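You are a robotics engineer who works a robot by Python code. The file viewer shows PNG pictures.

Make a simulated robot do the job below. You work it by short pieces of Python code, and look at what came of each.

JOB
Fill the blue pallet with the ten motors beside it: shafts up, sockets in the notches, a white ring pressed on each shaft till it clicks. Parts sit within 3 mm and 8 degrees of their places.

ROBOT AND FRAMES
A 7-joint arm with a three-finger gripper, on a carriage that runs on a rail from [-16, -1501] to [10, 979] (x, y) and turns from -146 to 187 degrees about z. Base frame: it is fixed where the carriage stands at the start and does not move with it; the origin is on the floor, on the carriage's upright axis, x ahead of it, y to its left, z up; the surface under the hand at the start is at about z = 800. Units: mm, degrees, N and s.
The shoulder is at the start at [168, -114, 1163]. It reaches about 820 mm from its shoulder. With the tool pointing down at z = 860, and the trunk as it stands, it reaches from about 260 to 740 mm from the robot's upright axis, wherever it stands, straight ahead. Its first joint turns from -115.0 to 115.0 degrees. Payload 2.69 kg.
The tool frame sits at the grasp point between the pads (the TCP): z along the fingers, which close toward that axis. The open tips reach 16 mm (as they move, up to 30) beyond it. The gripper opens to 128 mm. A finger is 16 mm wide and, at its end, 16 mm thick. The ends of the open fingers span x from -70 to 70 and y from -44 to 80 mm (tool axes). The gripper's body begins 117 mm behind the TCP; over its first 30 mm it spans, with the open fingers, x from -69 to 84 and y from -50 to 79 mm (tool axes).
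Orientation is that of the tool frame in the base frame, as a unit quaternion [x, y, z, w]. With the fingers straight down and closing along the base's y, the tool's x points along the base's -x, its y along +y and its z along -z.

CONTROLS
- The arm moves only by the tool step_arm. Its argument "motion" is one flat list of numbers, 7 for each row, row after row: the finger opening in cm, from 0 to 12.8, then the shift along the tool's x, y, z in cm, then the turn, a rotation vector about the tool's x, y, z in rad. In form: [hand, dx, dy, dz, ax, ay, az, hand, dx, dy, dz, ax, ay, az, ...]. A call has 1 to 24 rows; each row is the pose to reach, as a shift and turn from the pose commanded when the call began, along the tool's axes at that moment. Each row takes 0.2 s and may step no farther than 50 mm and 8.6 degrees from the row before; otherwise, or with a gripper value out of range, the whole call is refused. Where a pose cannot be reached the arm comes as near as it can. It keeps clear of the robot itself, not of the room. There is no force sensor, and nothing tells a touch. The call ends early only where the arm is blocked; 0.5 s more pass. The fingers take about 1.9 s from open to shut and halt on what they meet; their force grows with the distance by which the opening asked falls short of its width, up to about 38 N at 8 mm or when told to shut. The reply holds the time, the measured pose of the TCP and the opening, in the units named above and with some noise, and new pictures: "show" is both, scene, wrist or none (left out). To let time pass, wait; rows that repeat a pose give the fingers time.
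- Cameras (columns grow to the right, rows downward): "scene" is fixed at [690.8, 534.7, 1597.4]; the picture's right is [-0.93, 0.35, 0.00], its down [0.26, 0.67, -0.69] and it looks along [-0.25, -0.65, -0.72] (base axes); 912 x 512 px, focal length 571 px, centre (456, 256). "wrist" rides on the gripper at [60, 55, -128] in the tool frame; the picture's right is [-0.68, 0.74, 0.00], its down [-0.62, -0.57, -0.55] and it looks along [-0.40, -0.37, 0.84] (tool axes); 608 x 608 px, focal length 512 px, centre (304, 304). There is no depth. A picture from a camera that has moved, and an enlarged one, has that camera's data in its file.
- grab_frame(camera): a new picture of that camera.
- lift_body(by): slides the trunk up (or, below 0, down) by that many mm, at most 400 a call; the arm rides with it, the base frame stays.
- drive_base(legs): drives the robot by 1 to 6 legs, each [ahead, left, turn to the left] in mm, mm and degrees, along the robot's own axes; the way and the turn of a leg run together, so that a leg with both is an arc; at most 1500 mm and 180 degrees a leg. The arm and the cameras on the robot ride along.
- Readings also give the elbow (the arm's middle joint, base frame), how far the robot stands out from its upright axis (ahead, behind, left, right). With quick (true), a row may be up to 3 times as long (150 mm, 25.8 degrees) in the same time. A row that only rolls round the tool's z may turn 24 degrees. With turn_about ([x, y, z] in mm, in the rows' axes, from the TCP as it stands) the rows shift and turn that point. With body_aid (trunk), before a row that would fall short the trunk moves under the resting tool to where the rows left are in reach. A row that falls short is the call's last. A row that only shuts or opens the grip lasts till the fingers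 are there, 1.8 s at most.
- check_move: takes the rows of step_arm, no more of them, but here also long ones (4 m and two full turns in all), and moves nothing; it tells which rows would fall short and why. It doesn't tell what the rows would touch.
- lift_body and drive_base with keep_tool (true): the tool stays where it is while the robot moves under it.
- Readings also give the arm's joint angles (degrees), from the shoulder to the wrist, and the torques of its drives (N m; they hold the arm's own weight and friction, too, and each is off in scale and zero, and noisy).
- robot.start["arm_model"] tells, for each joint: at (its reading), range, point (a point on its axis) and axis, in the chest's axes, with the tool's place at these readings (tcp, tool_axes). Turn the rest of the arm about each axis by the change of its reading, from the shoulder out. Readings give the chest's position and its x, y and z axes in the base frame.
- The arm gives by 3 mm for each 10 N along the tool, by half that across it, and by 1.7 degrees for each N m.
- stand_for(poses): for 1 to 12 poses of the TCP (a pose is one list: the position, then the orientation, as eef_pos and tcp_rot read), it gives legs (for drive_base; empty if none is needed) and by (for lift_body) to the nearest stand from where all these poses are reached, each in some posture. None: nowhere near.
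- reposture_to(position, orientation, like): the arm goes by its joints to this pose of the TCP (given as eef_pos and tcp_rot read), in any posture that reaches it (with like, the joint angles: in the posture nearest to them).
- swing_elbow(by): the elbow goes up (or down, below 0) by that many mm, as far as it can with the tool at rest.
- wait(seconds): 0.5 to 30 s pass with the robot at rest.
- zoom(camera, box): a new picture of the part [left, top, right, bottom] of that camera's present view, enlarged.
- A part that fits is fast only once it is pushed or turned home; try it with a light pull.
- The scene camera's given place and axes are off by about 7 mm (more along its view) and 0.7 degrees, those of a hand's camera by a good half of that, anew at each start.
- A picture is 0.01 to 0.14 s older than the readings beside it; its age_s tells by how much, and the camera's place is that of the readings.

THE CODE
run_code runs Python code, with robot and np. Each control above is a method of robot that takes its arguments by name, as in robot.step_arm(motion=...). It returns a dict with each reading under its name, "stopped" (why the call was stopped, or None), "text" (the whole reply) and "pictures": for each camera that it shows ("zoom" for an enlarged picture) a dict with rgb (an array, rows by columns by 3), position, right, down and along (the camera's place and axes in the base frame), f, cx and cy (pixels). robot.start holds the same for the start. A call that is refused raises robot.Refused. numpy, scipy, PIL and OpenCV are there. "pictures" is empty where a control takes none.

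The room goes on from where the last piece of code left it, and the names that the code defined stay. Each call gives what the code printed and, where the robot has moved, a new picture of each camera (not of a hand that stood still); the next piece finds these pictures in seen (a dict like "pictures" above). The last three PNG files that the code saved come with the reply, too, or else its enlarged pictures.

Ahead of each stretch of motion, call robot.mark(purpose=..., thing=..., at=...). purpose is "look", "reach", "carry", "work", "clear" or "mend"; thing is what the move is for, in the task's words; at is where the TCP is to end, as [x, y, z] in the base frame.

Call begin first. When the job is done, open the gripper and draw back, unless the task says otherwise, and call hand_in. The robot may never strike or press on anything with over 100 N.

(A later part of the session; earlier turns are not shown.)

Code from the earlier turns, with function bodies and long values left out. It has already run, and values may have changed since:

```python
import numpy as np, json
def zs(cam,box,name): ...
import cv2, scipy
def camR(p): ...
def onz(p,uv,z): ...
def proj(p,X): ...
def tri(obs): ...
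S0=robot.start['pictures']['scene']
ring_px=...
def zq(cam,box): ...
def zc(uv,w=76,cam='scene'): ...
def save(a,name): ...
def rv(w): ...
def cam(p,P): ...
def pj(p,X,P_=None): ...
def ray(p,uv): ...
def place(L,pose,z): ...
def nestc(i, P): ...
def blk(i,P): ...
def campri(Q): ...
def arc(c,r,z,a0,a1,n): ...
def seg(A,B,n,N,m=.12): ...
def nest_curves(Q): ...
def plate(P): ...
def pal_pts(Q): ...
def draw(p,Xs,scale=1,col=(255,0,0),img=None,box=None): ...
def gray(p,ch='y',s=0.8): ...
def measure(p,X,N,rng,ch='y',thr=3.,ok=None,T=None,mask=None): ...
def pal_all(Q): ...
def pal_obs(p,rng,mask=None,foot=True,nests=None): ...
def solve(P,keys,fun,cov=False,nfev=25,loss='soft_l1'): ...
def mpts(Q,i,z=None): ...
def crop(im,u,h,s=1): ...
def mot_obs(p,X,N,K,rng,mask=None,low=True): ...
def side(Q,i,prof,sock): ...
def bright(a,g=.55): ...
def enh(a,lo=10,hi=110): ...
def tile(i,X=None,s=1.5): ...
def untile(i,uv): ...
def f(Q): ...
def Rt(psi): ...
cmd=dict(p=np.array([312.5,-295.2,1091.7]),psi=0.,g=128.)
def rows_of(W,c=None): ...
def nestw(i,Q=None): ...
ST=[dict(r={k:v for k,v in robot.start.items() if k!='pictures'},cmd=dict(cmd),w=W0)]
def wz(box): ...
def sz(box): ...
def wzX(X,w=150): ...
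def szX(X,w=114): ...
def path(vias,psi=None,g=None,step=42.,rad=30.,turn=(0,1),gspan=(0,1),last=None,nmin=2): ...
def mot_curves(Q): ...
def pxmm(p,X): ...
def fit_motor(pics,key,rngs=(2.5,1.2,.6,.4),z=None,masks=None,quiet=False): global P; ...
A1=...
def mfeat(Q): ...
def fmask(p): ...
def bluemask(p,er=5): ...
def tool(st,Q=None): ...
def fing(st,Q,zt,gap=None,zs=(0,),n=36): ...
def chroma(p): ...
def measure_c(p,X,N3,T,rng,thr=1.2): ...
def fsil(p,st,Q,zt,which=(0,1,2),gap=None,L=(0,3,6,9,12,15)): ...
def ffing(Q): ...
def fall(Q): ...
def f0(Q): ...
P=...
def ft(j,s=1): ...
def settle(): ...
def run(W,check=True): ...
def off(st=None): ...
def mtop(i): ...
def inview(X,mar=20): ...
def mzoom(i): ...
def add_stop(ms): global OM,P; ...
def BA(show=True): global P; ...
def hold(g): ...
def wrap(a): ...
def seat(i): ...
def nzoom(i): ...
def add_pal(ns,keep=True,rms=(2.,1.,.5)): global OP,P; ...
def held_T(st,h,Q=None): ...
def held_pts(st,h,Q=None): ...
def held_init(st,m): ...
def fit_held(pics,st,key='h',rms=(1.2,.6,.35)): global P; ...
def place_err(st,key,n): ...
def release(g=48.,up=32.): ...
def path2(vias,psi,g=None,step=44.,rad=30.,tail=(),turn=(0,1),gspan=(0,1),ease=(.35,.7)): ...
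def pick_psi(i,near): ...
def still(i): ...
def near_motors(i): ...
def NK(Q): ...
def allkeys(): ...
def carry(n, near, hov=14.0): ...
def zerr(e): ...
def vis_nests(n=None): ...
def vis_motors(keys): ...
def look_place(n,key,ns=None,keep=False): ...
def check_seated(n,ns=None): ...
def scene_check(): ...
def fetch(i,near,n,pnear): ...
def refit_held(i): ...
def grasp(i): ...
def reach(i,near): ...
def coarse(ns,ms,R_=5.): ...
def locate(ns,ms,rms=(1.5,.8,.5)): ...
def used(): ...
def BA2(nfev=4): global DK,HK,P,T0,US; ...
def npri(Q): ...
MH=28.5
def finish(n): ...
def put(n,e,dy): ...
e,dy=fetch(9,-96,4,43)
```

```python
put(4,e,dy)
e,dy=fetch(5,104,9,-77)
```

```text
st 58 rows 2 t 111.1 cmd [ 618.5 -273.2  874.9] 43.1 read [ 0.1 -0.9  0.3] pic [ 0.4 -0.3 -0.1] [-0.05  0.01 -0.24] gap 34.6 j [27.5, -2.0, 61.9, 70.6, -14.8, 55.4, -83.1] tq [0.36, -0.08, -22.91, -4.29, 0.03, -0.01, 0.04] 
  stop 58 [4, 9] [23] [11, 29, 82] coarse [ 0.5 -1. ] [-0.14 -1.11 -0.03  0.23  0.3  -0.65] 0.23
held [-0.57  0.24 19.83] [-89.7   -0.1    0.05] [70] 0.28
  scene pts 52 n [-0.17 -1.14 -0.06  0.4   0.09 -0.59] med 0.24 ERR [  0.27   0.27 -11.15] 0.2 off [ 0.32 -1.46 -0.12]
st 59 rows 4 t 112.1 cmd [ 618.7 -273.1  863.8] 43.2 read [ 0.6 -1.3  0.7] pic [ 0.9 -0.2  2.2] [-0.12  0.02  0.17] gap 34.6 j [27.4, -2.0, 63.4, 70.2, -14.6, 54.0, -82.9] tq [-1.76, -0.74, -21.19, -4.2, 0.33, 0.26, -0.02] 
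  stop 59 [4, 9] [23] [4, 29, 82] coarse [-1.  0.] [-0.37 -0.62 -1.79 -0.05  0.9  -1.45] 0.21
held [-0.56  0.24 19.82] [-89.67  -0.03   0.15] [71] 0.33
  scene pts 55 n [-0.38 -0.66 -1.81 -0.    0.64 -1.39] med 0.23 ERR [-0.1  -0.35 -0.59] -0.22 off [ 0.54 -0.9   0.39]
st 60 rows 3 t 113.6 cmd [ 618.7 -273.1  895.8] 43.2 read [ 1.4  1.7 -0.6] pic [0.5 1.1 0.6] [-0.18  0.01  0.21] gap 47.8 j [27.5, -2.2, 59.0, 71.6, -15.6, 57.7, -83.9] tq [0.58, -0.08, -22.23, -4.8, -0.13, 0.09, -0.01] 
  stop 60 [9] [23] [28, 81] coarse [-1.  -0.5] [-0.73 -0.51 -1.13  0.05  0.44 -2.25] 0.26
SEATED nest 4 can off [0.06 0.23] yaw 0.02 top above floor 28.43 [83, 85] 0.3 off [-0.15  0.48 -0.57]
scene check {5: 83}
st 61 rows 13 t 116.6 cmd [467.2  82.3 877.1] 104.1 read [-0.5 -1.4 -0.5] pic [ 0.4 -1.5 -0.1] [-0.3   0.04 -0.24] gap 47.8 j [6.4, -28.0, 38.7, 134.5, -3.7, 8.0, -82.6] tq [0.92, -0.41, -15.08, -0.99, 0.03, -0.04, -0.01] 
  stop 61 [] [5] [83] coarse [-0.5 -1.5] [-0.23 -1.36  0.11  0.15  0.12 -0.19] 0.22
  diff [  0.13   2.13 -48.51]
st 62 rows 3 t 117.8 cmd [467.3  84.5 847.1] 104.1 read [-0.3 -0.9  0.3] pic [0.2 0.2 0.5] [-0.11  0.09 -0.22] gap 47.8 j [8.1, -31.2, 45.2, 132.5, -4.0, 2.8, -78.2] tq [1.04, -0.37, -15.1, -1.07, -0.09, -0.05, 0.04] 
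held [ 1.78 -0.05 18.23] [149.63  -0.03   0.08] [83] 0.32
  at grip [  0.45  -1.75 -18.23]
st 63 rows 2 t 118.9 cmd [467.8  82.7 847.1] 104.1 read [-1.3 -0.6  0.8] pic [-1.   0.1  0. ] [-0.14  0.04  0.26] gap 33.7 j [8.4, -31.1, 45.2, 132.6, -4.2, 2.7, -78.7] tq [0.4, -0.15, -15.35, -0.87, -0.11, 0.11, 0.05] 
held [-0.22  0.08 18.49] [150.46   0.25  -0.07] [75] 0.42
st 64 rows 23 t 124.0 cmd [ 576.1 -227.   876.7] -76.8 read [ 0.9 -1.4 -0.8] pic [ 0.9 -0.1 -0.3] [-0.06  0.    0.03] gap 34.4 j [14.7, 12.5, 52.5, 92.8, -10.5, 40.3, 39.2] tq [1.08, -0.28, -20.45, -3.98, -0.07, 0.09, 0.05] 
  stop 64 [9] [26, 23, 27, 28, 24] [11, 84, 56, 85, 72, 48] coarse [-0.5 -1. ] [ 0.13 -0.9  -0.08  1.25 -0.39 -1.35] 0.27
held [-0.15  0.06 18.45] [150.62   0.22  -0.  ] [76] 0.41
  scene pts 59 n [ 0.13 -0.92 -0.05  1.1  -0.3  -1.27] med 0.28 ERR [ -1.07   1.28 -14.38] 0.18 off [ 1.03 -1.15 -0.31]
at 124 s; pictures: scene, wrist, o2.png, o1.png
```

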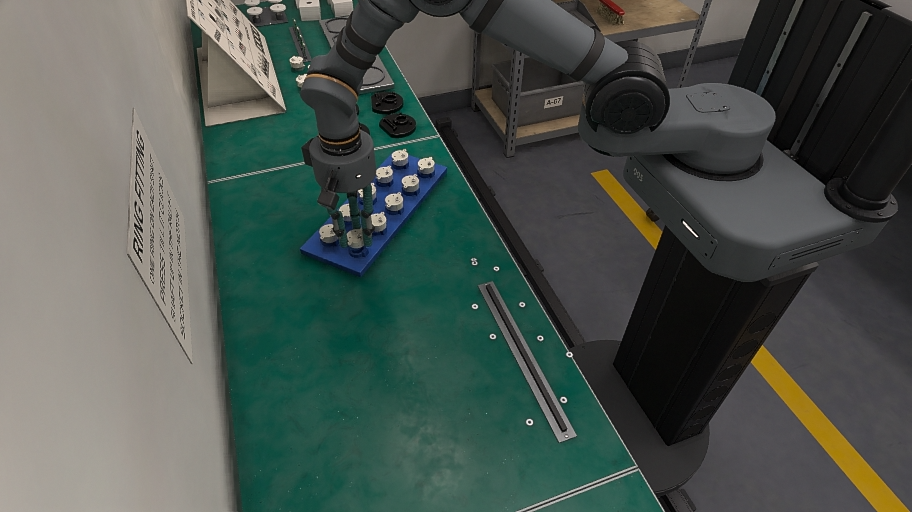

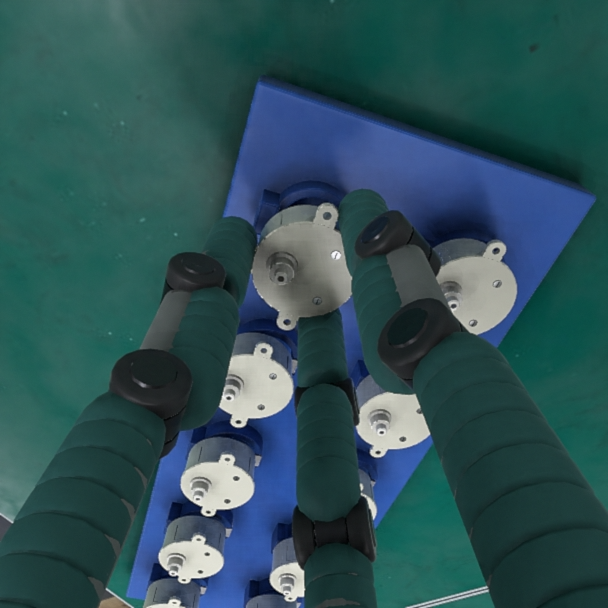

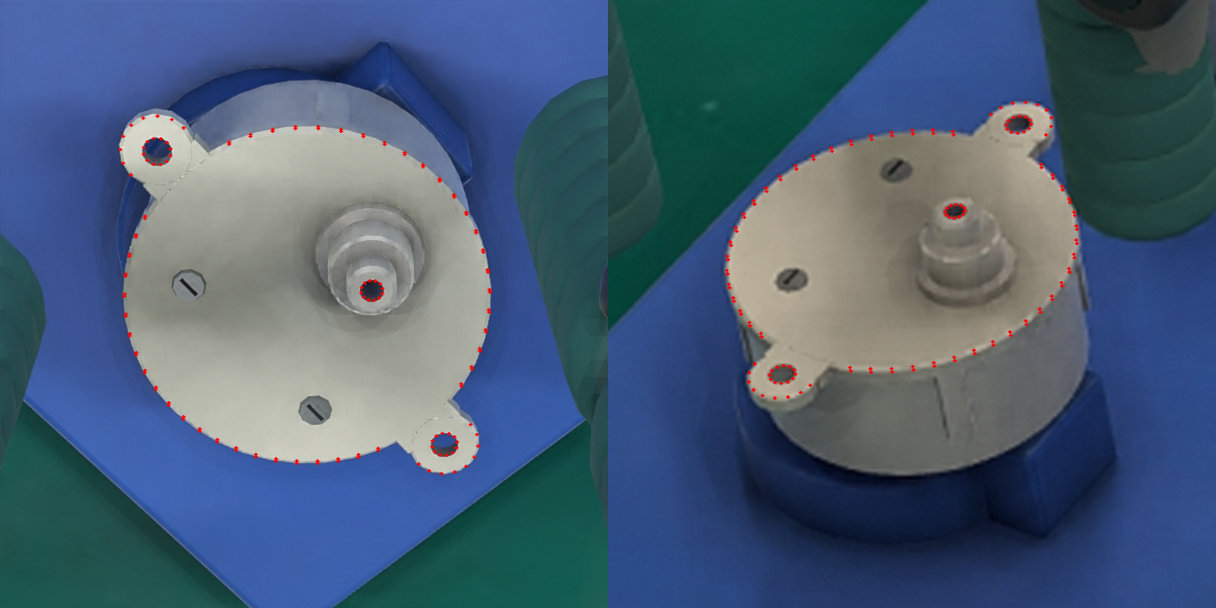

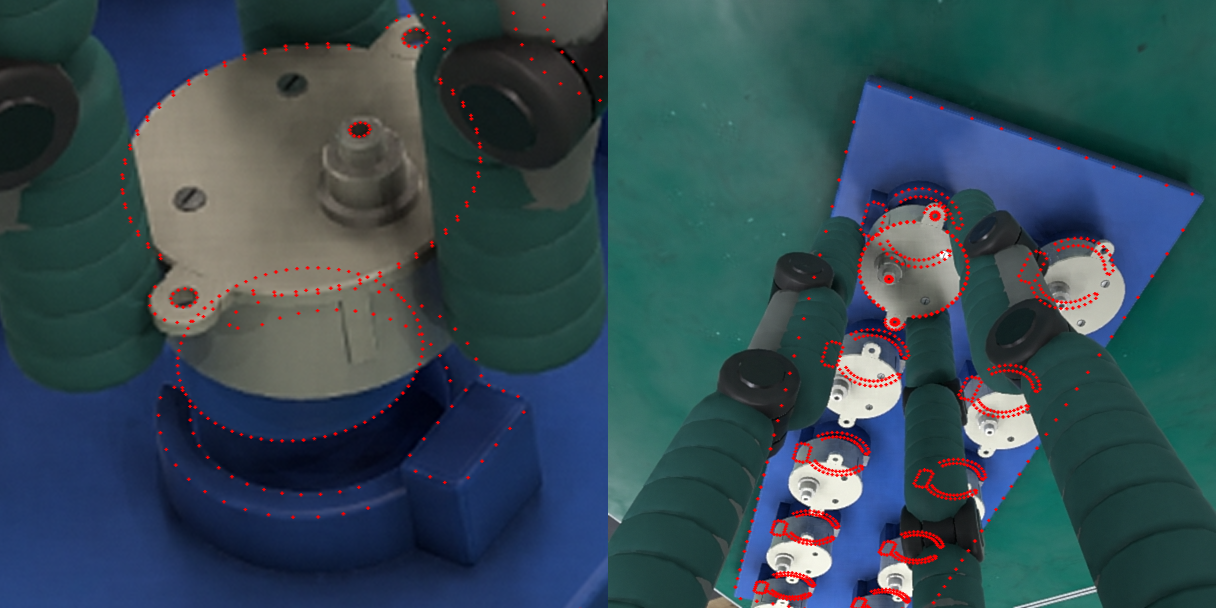

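```python
put(9,e,dy)
RZ2=[szX(onz(S0,u,P['tz']+1.5),100) for u in ring_px]
save(np.vstack([np.hstack([cv2.resize(p['rgb'][196:316,396:516],None,fx=2.5,fy=2.5,interpolation=cv2.INTER_CUBIC) for p in RZ2[i:i+5]]) for i in (0,5)]),'o3')
```

```text
st 65 rows 2 t 124.6 cmd [ 575.4 -226.1  874.1] -76.7 read [ 0.5 -1.   0.1] pic [ 1.6 -0.2  0.1] [ 0.03 -0.03 -0.01] gap 34.4 j [14.6, 12.5, 52.7, 93.1, -10.3, 39.7, 39.3] tq [0.36, -0.38, -20.46, -3.83, -0.08, 0.04, 0.03] 
  stop 65 [9] [26, 23, 27, 28] [10, 85, 61, 86, 73] coarse [ 0. -1.] [-0.21 -0.66 -0.43  2.35 -0.06 -1.98] 0.28
held [-0.12  0.09 18.38] [150.62   0.18   0.04] [76] 0.44
  scene pts 60 n [-0.23 -0.69 -0.38  2.12 -0.02 -1.86] med 0.29 ERR [ -0.59   0.34 -11.99] 0.15 off [ 1.28 -1.14 -0.12]
st 66 rows 4 t 125.6 cmd [ 574.9 -225.9  862.1] -76.6 read [ 0.9 -0.3  1.1] pic [ 1.4 -1.6  0.7] [-0.13 -0.04 -0.08] gap 34.4 j [14.5, 12.7, 54.3, 93.1, -9.8, 37.9, 39.8] tq [0.15, -0.03, -19.26, -3.41, 0.11, -0.06, -0.01] 
  stop 66 [] [26, 23, 27, 28, 24] [72, 61, 85, 76, 45] coarse [-0.5  1.5] [-0.31  0.75  0.03  0.35  0.75 -0.89] 0.26
held [-0.14  0.08 18.42] [150.63   0.15   0.02] [76] 0.43
  scene pts 60 n [-0.3   0.72  0.06  0.19  0.87 -0.8 ] med 0.27 ERR [ 0.13 -0.17 -0.88] 0.13 off [ 0.95 -0.85  0.73]
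st 67 rows 3 t 127.1 cmd [ 574.9 -225.9  894.1] -76.6 read [-0.5 -1.4 -0.8] pic [ 1.5 -1.6 -2. ] [-0.1  -0.18 -0.14] gap 48.5 j [14.6, 12.6, 49.7, 94.1, -10.9, 42.0, 38.6] tq [0.98, -0.42, -19.93, -4.12, -0.11, 0.1, 0.0] 
  stop 67 [] [26, 23, 27, 28] [85, 70, 86, 84] coarse [-1.5  0.5] [-1.4   1.27  0.53  1.49 -0.04 -0.  ] 0.24
SEATED nest 9 can off [-0.1   0.12] yaw -0.21 top above floor 28.83 [82, 85] 0.29 off [-0.05 -0.53 -1.45]
at 127 s; pictures: scene, wrist, o1.png, o2.png, o3.png
```

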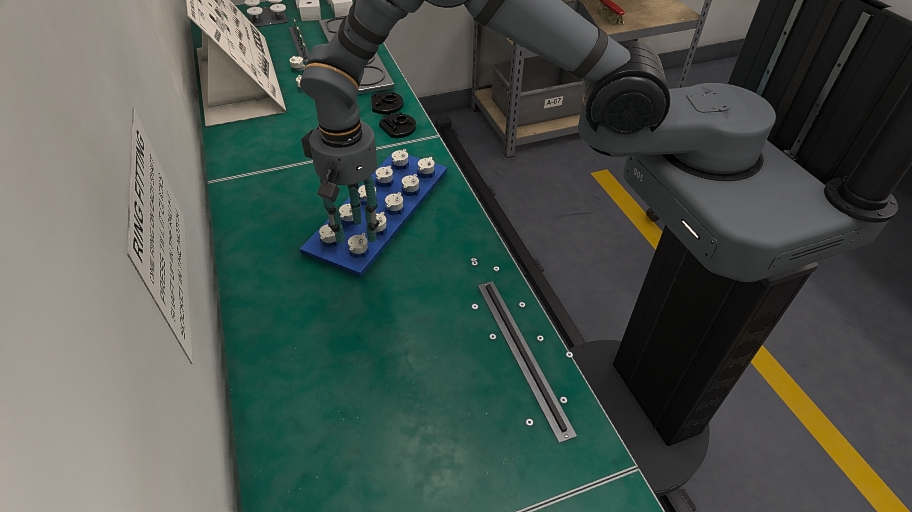

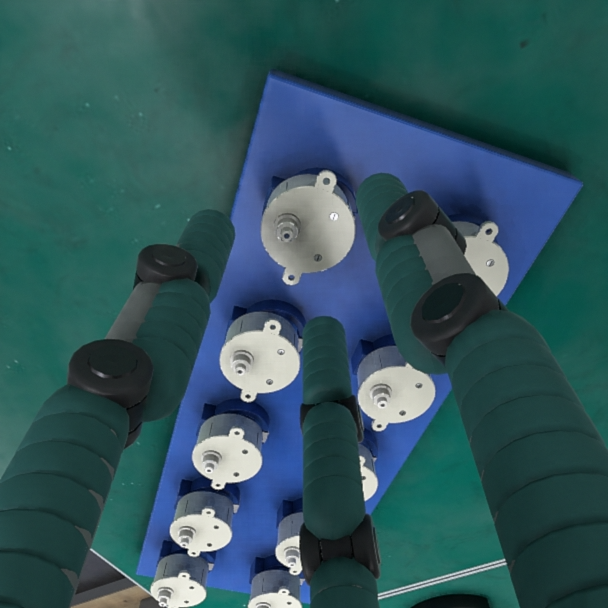

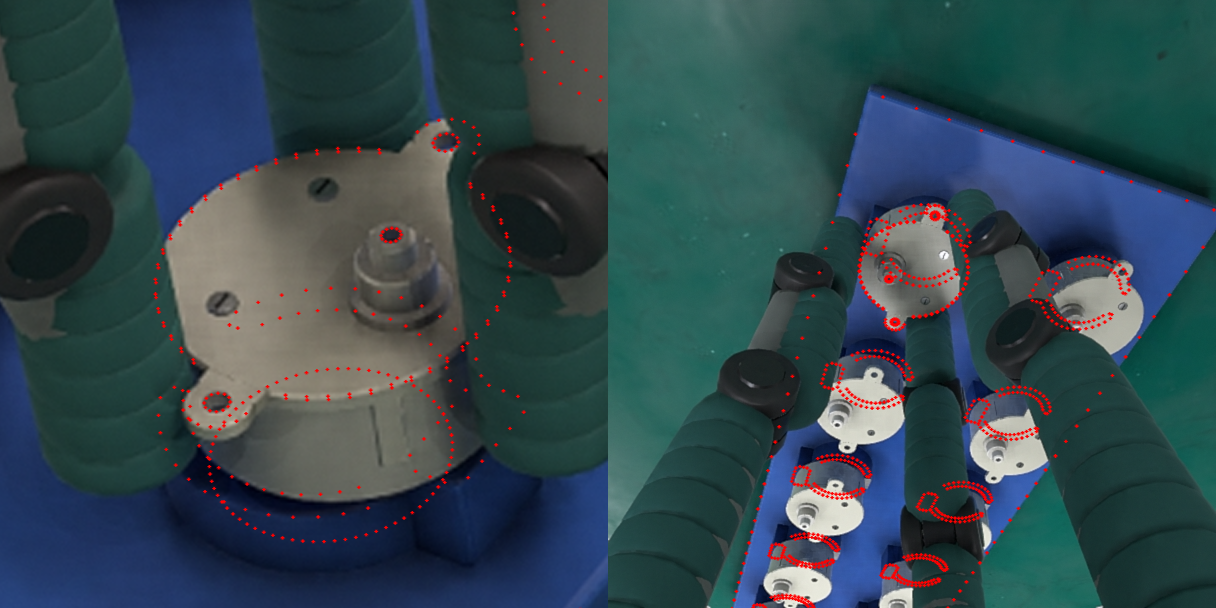

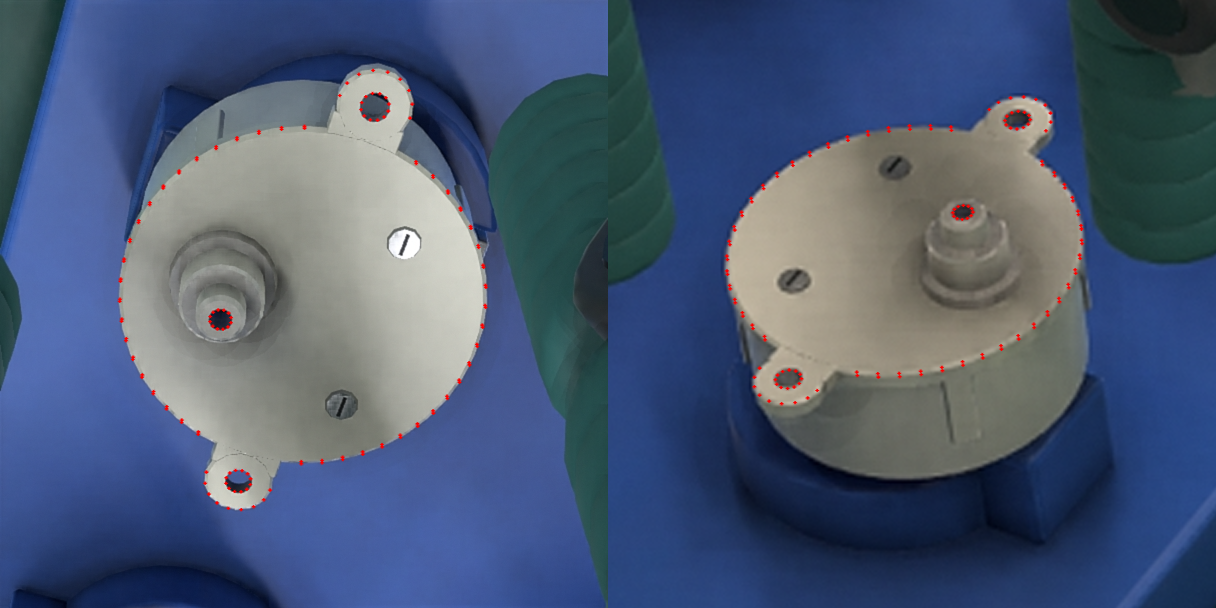

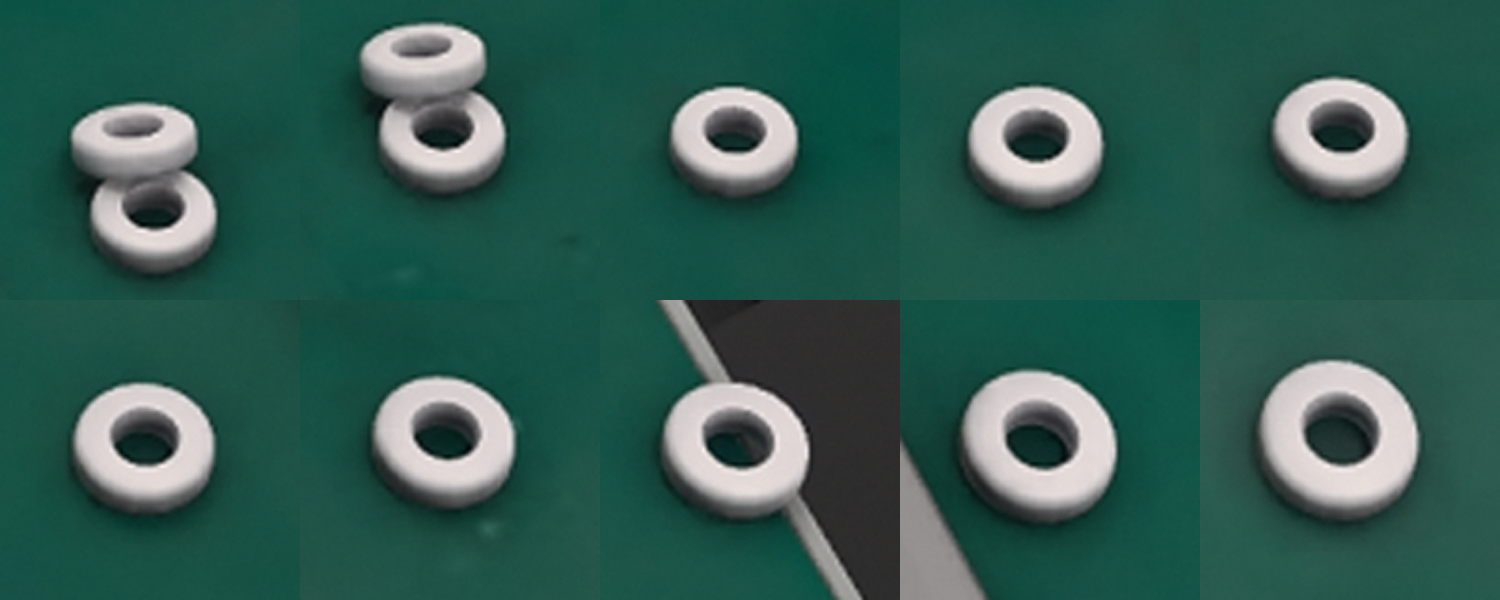

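```python
TZ=P['tz']+28-MH;print(TZ)
P.update(ro=5.5,ri=2.5,rt=3.,rb=.9)
def ring_pts(p,c,a,Q=None,n=36):
    """c: centre of the top face, a: axis (up). returns X,N,T,K  (0 outline, 1 hole top, 2 hole bottom)"""
    Q=Q or P;a=np.asarray(a,float)/np.linalg.norm(a);e1=np.cross([0,1,0],a);e1/=np.linalg.norm(e1);e2=np.cross(a,e1)
    b=np.linspace(0,2*np.pi,n,endpoint=False);e=np.cos(b)[:,None]*e1+np.sin(b)[:,None]*e2
    m=c-a*Q['rt']/2;v=cam(p,Q)[1]-(m+e*Q['ro']);ph=np.arctan2(-(e*v).sum(1),v@a);nn=np.cos(ph)[:,None]*e+np.sin(ph)[:,None]*a
    X0=m+(Q['ro']-Q['rb'])*e+np.clip(ph*30,-1,1)[:,None]*(Q['rt']/2-Q['rb'])*a+Q['rb']*nn
    T=np.cross(a,e);h=e[::2]
    return np.vstack([X0,c+Q['ri']*h,c-a*Q['rt']+Q['ri']*h]),np.vstack([nn,-h,-h]),np.vstack([T,T[::2],T[::2]]),np.r_[[0]*n,[1]*(n//2),[2]*(n//2)]
def ring_obs(p,c,a,rng,bottom=False,ok0=None):
    X,N,T,K=ring_pts(p,c,a);V=cam(p,P)[1]-X;V/=np.linalg.norm(V,axis=1)[:,None];f=(V*N).sum(1)
    ok=(K<2)|((K==2)&(f>.35)&bottom)
    if ok0 is not None: ok&=ok0
    return measure(p,X,N,rng,'r',6.,ok,T=T)
def blob(p,u0,h):
    g=gray(p,'r');H,W=g.shape;x,y=int(u0[0]),int(u0[1]);sub=g[max(0,y-h):y+h,max(0,x-h):x+h];m=(sub>150).astype(np.uint8)
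    n,lab,stt,cen=cv2.connectedComponentsWithStats(m);k=1+stt[1:,4].argmax();s=stt[k]
    return np.array([max(0,x-h)+s[0]+s[2]/2-.5,max(0,y-h)+s[1]+s[3]/2-.5])
UP=np.array([0,0,1.])
for j in range(2,10):
    P['r%d'%j]=onz(RZ2[j],blob(RZ2[j],(456,256),45),TZ+2.6)[:2]
P['r1']=P['qB'][:2].copy()
RO=[(RZ2[j],j) for j in (2,3,4,5,6,8,9)]
P['r1w']=onz(A1['r'],(344,119),TZ+3)[:2]
for rng in (4,3,2):
    O=[(p,'r%d'%j)+ring_obs(p,np.r_[P['r%d'%j],TZ+P['rt']],UP,rng,True) for p,j in RO]
    O.append((A1['r'],'r1w')+ring_obs(A1['r'],np.r_[P['r1w'],TZ+P['rt']],UP,rng*2.5,True))
    def f(Q): return np.concatenate([((pj(p,ring_pts(p,np.r_[Q[k],TZ+Q['rt']],UP,Q)[0][i],Q)-u)*n).sum(1)/(.5 if p['cam']=='s' else 1) for p,k,i,u,n in O])
    P,r,sd=solve(P,[o[1] for o in O]+['ro','ri','rt','rb'],f,cov=True)
print({k:(round(P[k],2),round(sd[k],2)) for k in('ro','ri','rt','rb')},np.median(abs(r.fun)))
for j in range(1,10): print(j,P['r%d'%j])
print(P['r1w'],P['qA'],P['qB'])
im=[crop(draw(p,ring_pts(p,np.r_[P[k],TZ+P['rt']],UP)[0][i],5),pj(p,np.r_[P[k],TZ+2]),45,5) for p,k,i,u,n in O[:6:2]]
p,k,i,u,n=O[-1];im.append(crop(draw(p,ring_pts(p,np.r_[P[k],TZ+P['rt']],UP)[0][i],1.5),pj(p,np.r_[P[k],TZ+2]),150,1.5))
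save(np.hstack(im),'o1')
def shaft(k): 
    m=P['m%d'%k];return mtop(k)+[-P['sx']*np.cos(m[2]),-P['sx']*np.sin(m[2]),P['sh']]
a=wzX(shaft(28)-[0,0,4],60);b=szX(shaft(29)-[0,0,4],60)
def shp(k): return np.vstack([arc(shaft(k),r_,shaft(k)[2]+z,0,350,36)[0] for r_,z in ((2.3,0),(2.3,-3.2),(4,-3.2),(5,-7.5))])
save(np.hstack([crop(draw(a,shp(28),2),(304,304),150,2),crop(draw(b,shp(29),2),(456,256),150,2)]),'o2')
save(np.hstack([crop(cv2.resize(a['rgb'],None,fx=2,fy=2,interpolation=cv2.INTER_CUBIC),(304,304),150,2),crop(cv2.resize(b['rgb'],None,fx=2,fy=2,interpolation=cv2.INTER_CUBIC),(456,256),150,2)]),'o3')
```

```text
800.0674141063329
{'ro': (5.07, 0.02), 'ri': (2.49, 0.01), 'rt': (2.79, 0.04), 'rb': (0.63, 0.05)} 0.21444767203726284
1 [ 379.109 -137.939]
2 [ 346.977 -110.643]
3 [417.953 -41.73 ]
4 [338.718 -16.792]
5 [414.107  28.013]
6 [341.22   58.919]
7 [311.297 104.689]
8 [359.591 174.458]
9 [424.497 189.436]
[ 379.132 -137.819] [ 378.049 -145.408  804.469] [ 379.109 -137.939  802.579]
at 127 s; pictures: o1.png, o2.png, o3.png
```

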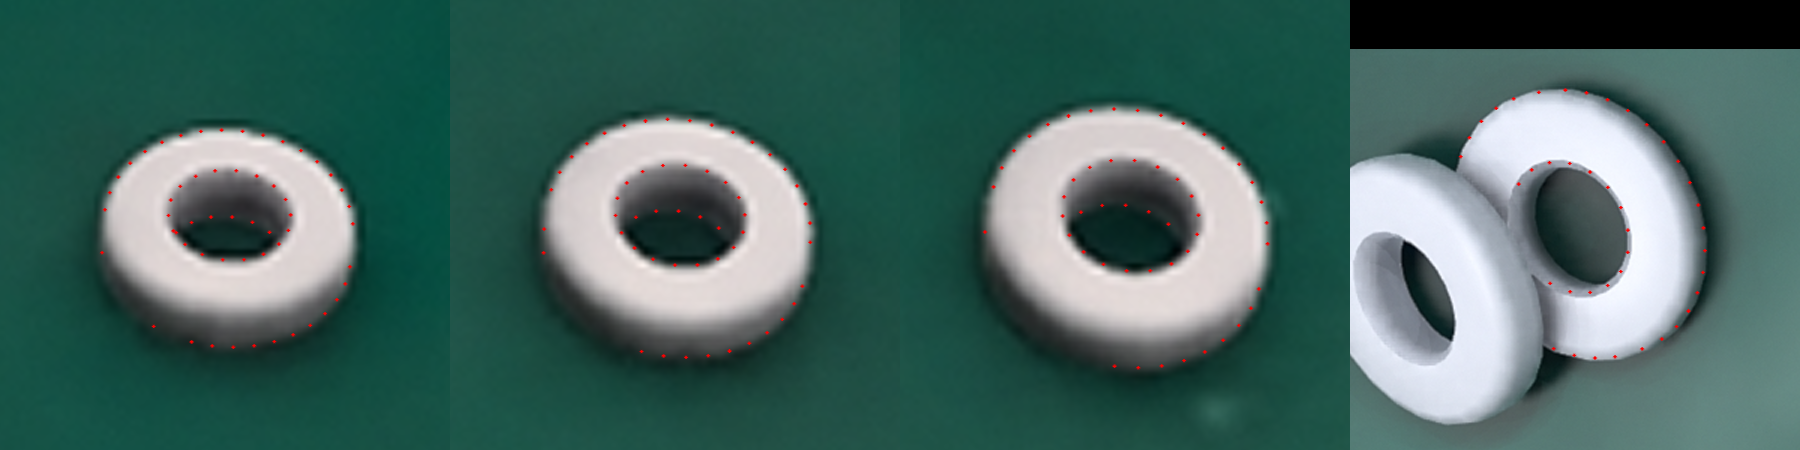

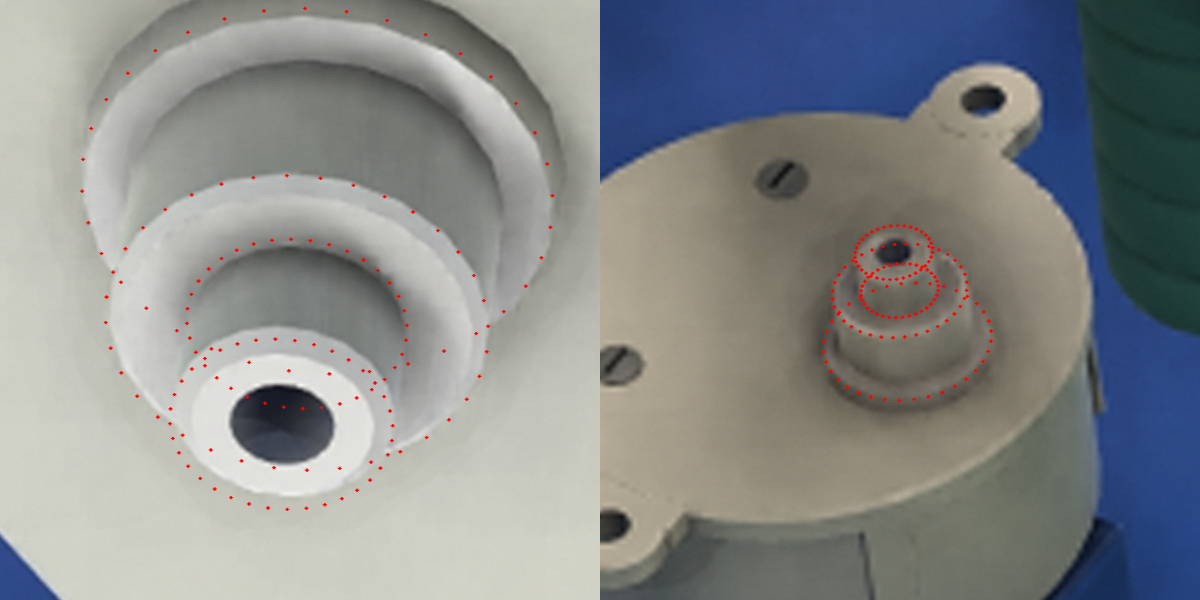

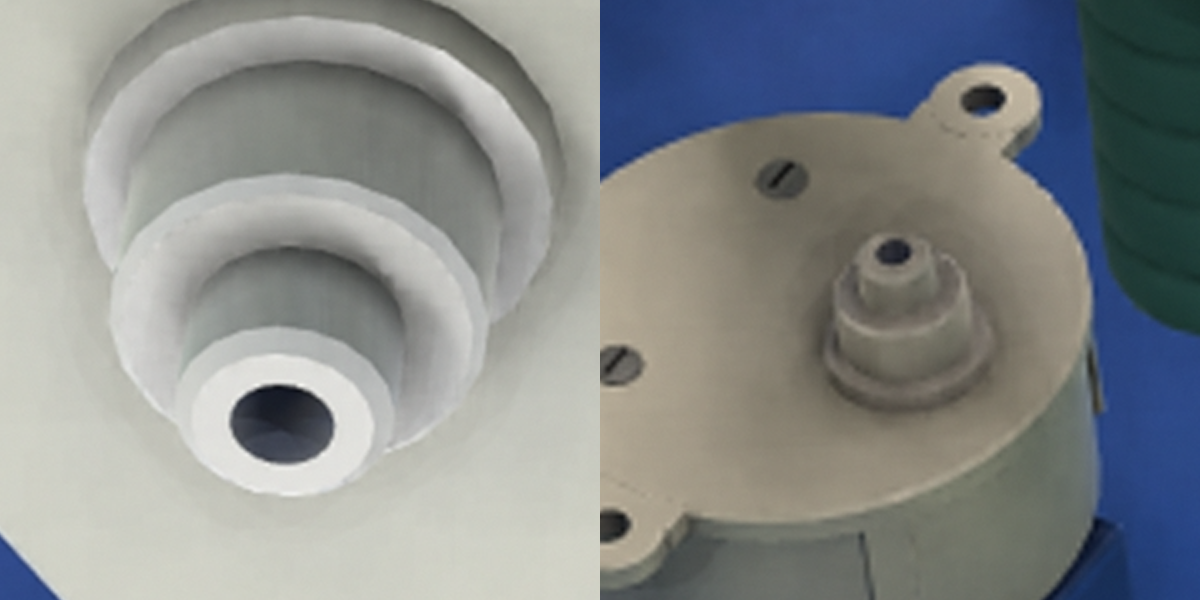

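```python
a=sz([535,385,611,450]);b=sz([460,265,536,308]);c=sz([545,335,600,375])
save(a['rgb'],'o1');save(b['rgb'],'o2');save(c['rgb'],'o3')
SA,SB,SC=a,b,c
for s in (9,21,34):
    print(s,[(j,pj(ST[s]['w'],np.r_[P['r%d'%j],TZ+2]).round()) for j in range(1,10)])
```

```text
9 [(1, array([378., 448.])), (2, array([306., 460.])), (3, array([274., 322.])), (4, array([153., 400.])), (5, array([137., 253.])), (6, array([ 13., 330.])), (7, array([-102.,  327.])), (8, array([-262.,  163.])), (9, array([-298.,  -21.]))]
21 [(1, array([ 13., 458.])), (2, array([-60., 424.])), (3, array([ 32., 323.])), (4, array([-157.,  278.])), (5, array([-27., 183.])), (6, array([-249.,  103.])), (7, array([-423.,  -44.])), (8, array([-445., -378.])), (9, array([-222., -477.]))]
34 [(1, array([155., 577.])), (2, array([103., 555.])), (3, array([198., 493.])), (4, array([ 59., 463.])), (5, array([181., 410.])), (6, array([ 29., 363.])), (7, array([-65., 283.])), (8, array([ -3., 128.])), (9, array([164.,  92.]))]
at 127 s; pictures: o1.png, o2.png, o3.png
```

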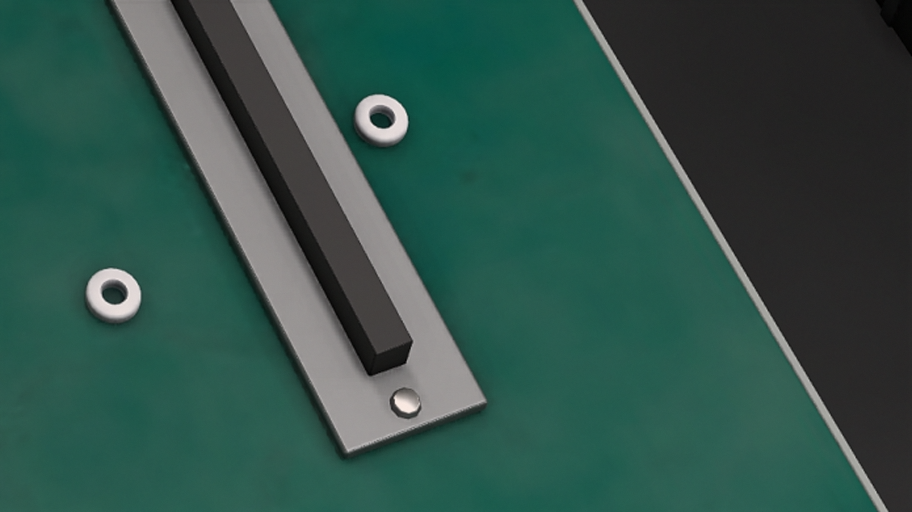

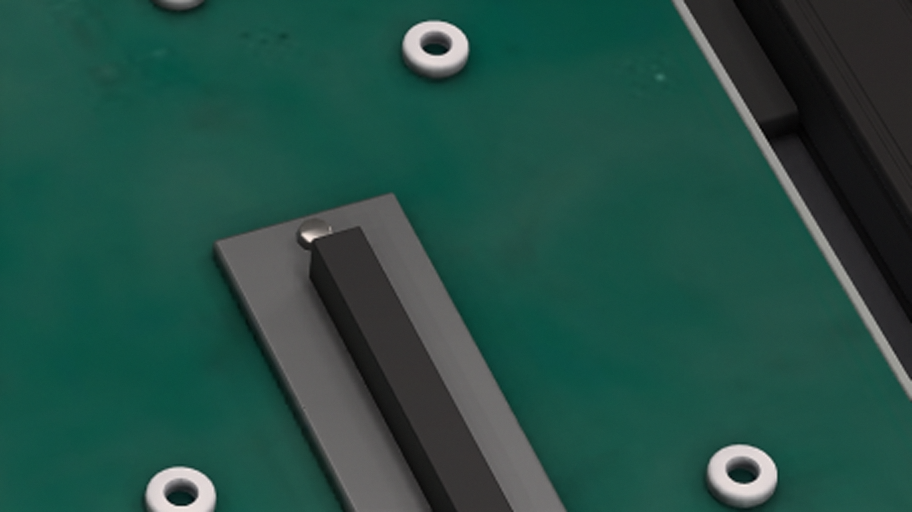

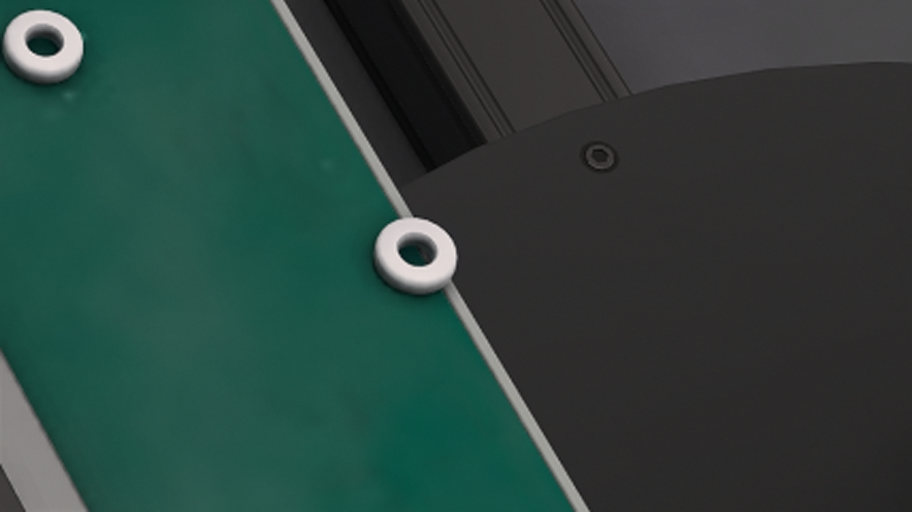

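```python
for z in (1,1.5):
    print([onz(SA,u,TZ+z).round(1) for u in ((345,452),(487,402))],[onz(SB,u,TZ+z).round(1) for u in ((215,242),(392,194))])
print('strip foot',[onz(SA,u,TZ).round(1) for u in ((345,457),(487,407))])
print('bar',[onz(SA,u,TZ+1).round(1) for u in ((370,375),(407,364))],[onz(SA,u,TZ+9).round(1) for u in ((375,354),(412,342))])
print('edge',[onz(SC,u,TZ).round(1) for u in ((271,0),(281,0),(576,511),(589,511))])
w=ST[9]['w'];save(cv2.resize(w['rgb'][300:480,180:420],None,fx=5,fy=5,interpolation=cv2.INTER_CUBIC),'o1')
w=ST[34]['w'];save(cv2.resize(w['rgb'][0:240,0:240],None,fx=4,fy=4,interpolation=cv2.INTER_CUBIC),'o2')
# fingertip length at the motor grip
st=64;w=ST[st]['w'];P['ft2']=30.
for rng in (3,2):
    o=measure_c(w,*fsil(w,st,P,P['ft2'],(0,2),34.2,L=(0,3)),rng)
    P,r,sd=solve(P,['ft2'],lambda Q:((pj(w,fsil(w,st,Q,Q['ft2'],(0,2),34.2,L=(0,3))[0][o[0]],Q)-o[1])*o[2]).sum(1)/.3,cov=True)
print(P['ft2'],sd,np.median(abs(r.fun)))
```

```text
[array([398. , 232.4, 801.1]), array([368.7, 233. , 801.1])] [array([394.2, -86.1, 801.1]), array([365.1, -85.6, 801.1])]
[array([398.2, 232.6, 801.6]), array([368.9, 233.2, 801.6])] [array([394.3, -85.7, 801.6]), array([365.3, -85.2, 801.6])]
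strip foot [array([398.1, 232.9, 800.1]), array([368.8, 233.5, 800.1])]
bar [array([386.5, 220.6, 801.1]), array([379. , 221.1, 801.1])] [array([386.7, 220.4, 809.1]), array([379.1, 220.7, 809.1])]
edge [array([309.1,  61.9, 800.1]), array([307.8,  62.4, 800.1]), array([310.1, 144.2, 800.1]), array([308.6, 144.8, 800.1])]
29.124187181937344 {'ft2': 0.1040656836310077} 1.4592255789956228
at 127 s; pictures: o1.png, o2.png
```

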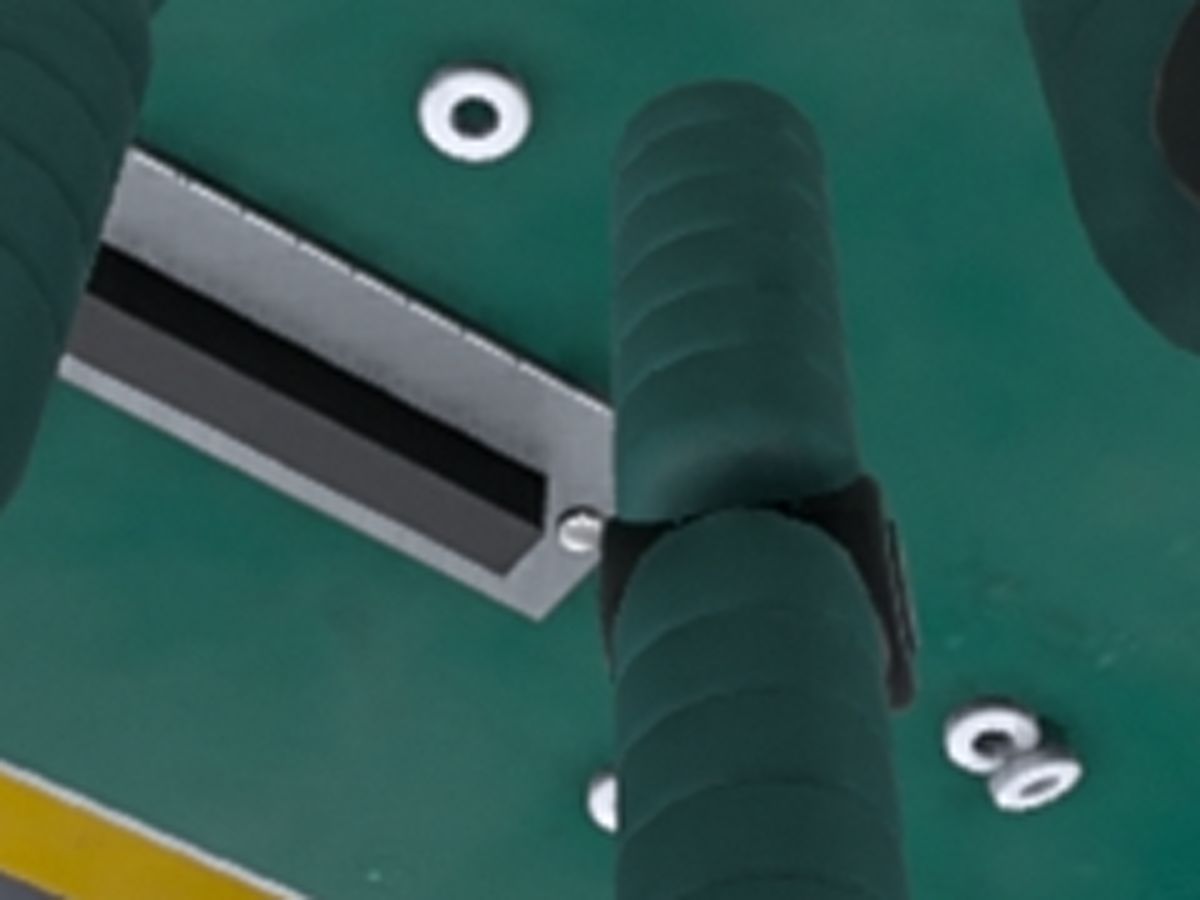

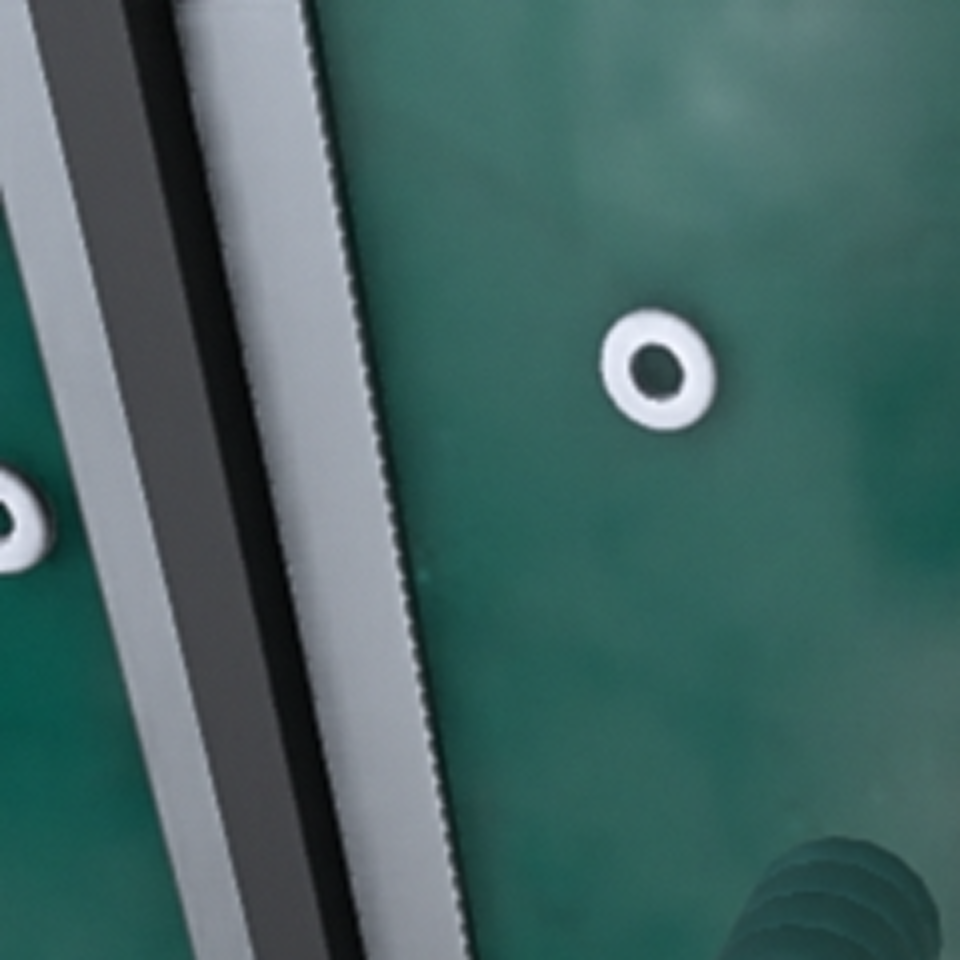

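```python
def rtop(j): return np.r_[P['r%d'%j],TZ+P['rt']]
def reach_ring(j,psi,h=11.,g=16.,tipz=28.):
    t=np.r_[P['r%d'%j],TZ+h+tipz];p=cmd['p']
    robot.mark(purpose='reach',thing='ring',at=[t[0],t[1],TZ+tipz])
    d=t[:2]-p[:2]
    W=path2([[*(p[:2]+d*.55),892],[t[0],t[1],868],t],psi,g=g,rad=20,gspan=(.1,.8))
    return run(W)
r=reach_ring(3,30.)
st=len(ST)-1
a=wzX(rtop(3)+[0,0,8],150);b=szX(rtop(3)+[0,0,10],90)
save(draw(a,ring_pts(a,rtop(3),UP)[0],1.5),'o1');save(draw(b,ring_pts(b,rtop(3),UP)[0],1.5),'o2')
```

```text
st 68 rows 16 t 131.0 cmd [418.  -41.7 839.1] 30.0 read [-1.8  0.   2.4] pic [-1.4 -0.2  1.1] [-0.07  0.12  0.19] gap 16.0 j [29.3, -38.6, 46.2, 144.4, 3.3, -12.0, -18.2] tq [0.4, -0.01, -13.89, 0.51, -0.05, 0.02, 0.05]
at 131 s; pictures: scene, wrist, o1.png, o2.png
```

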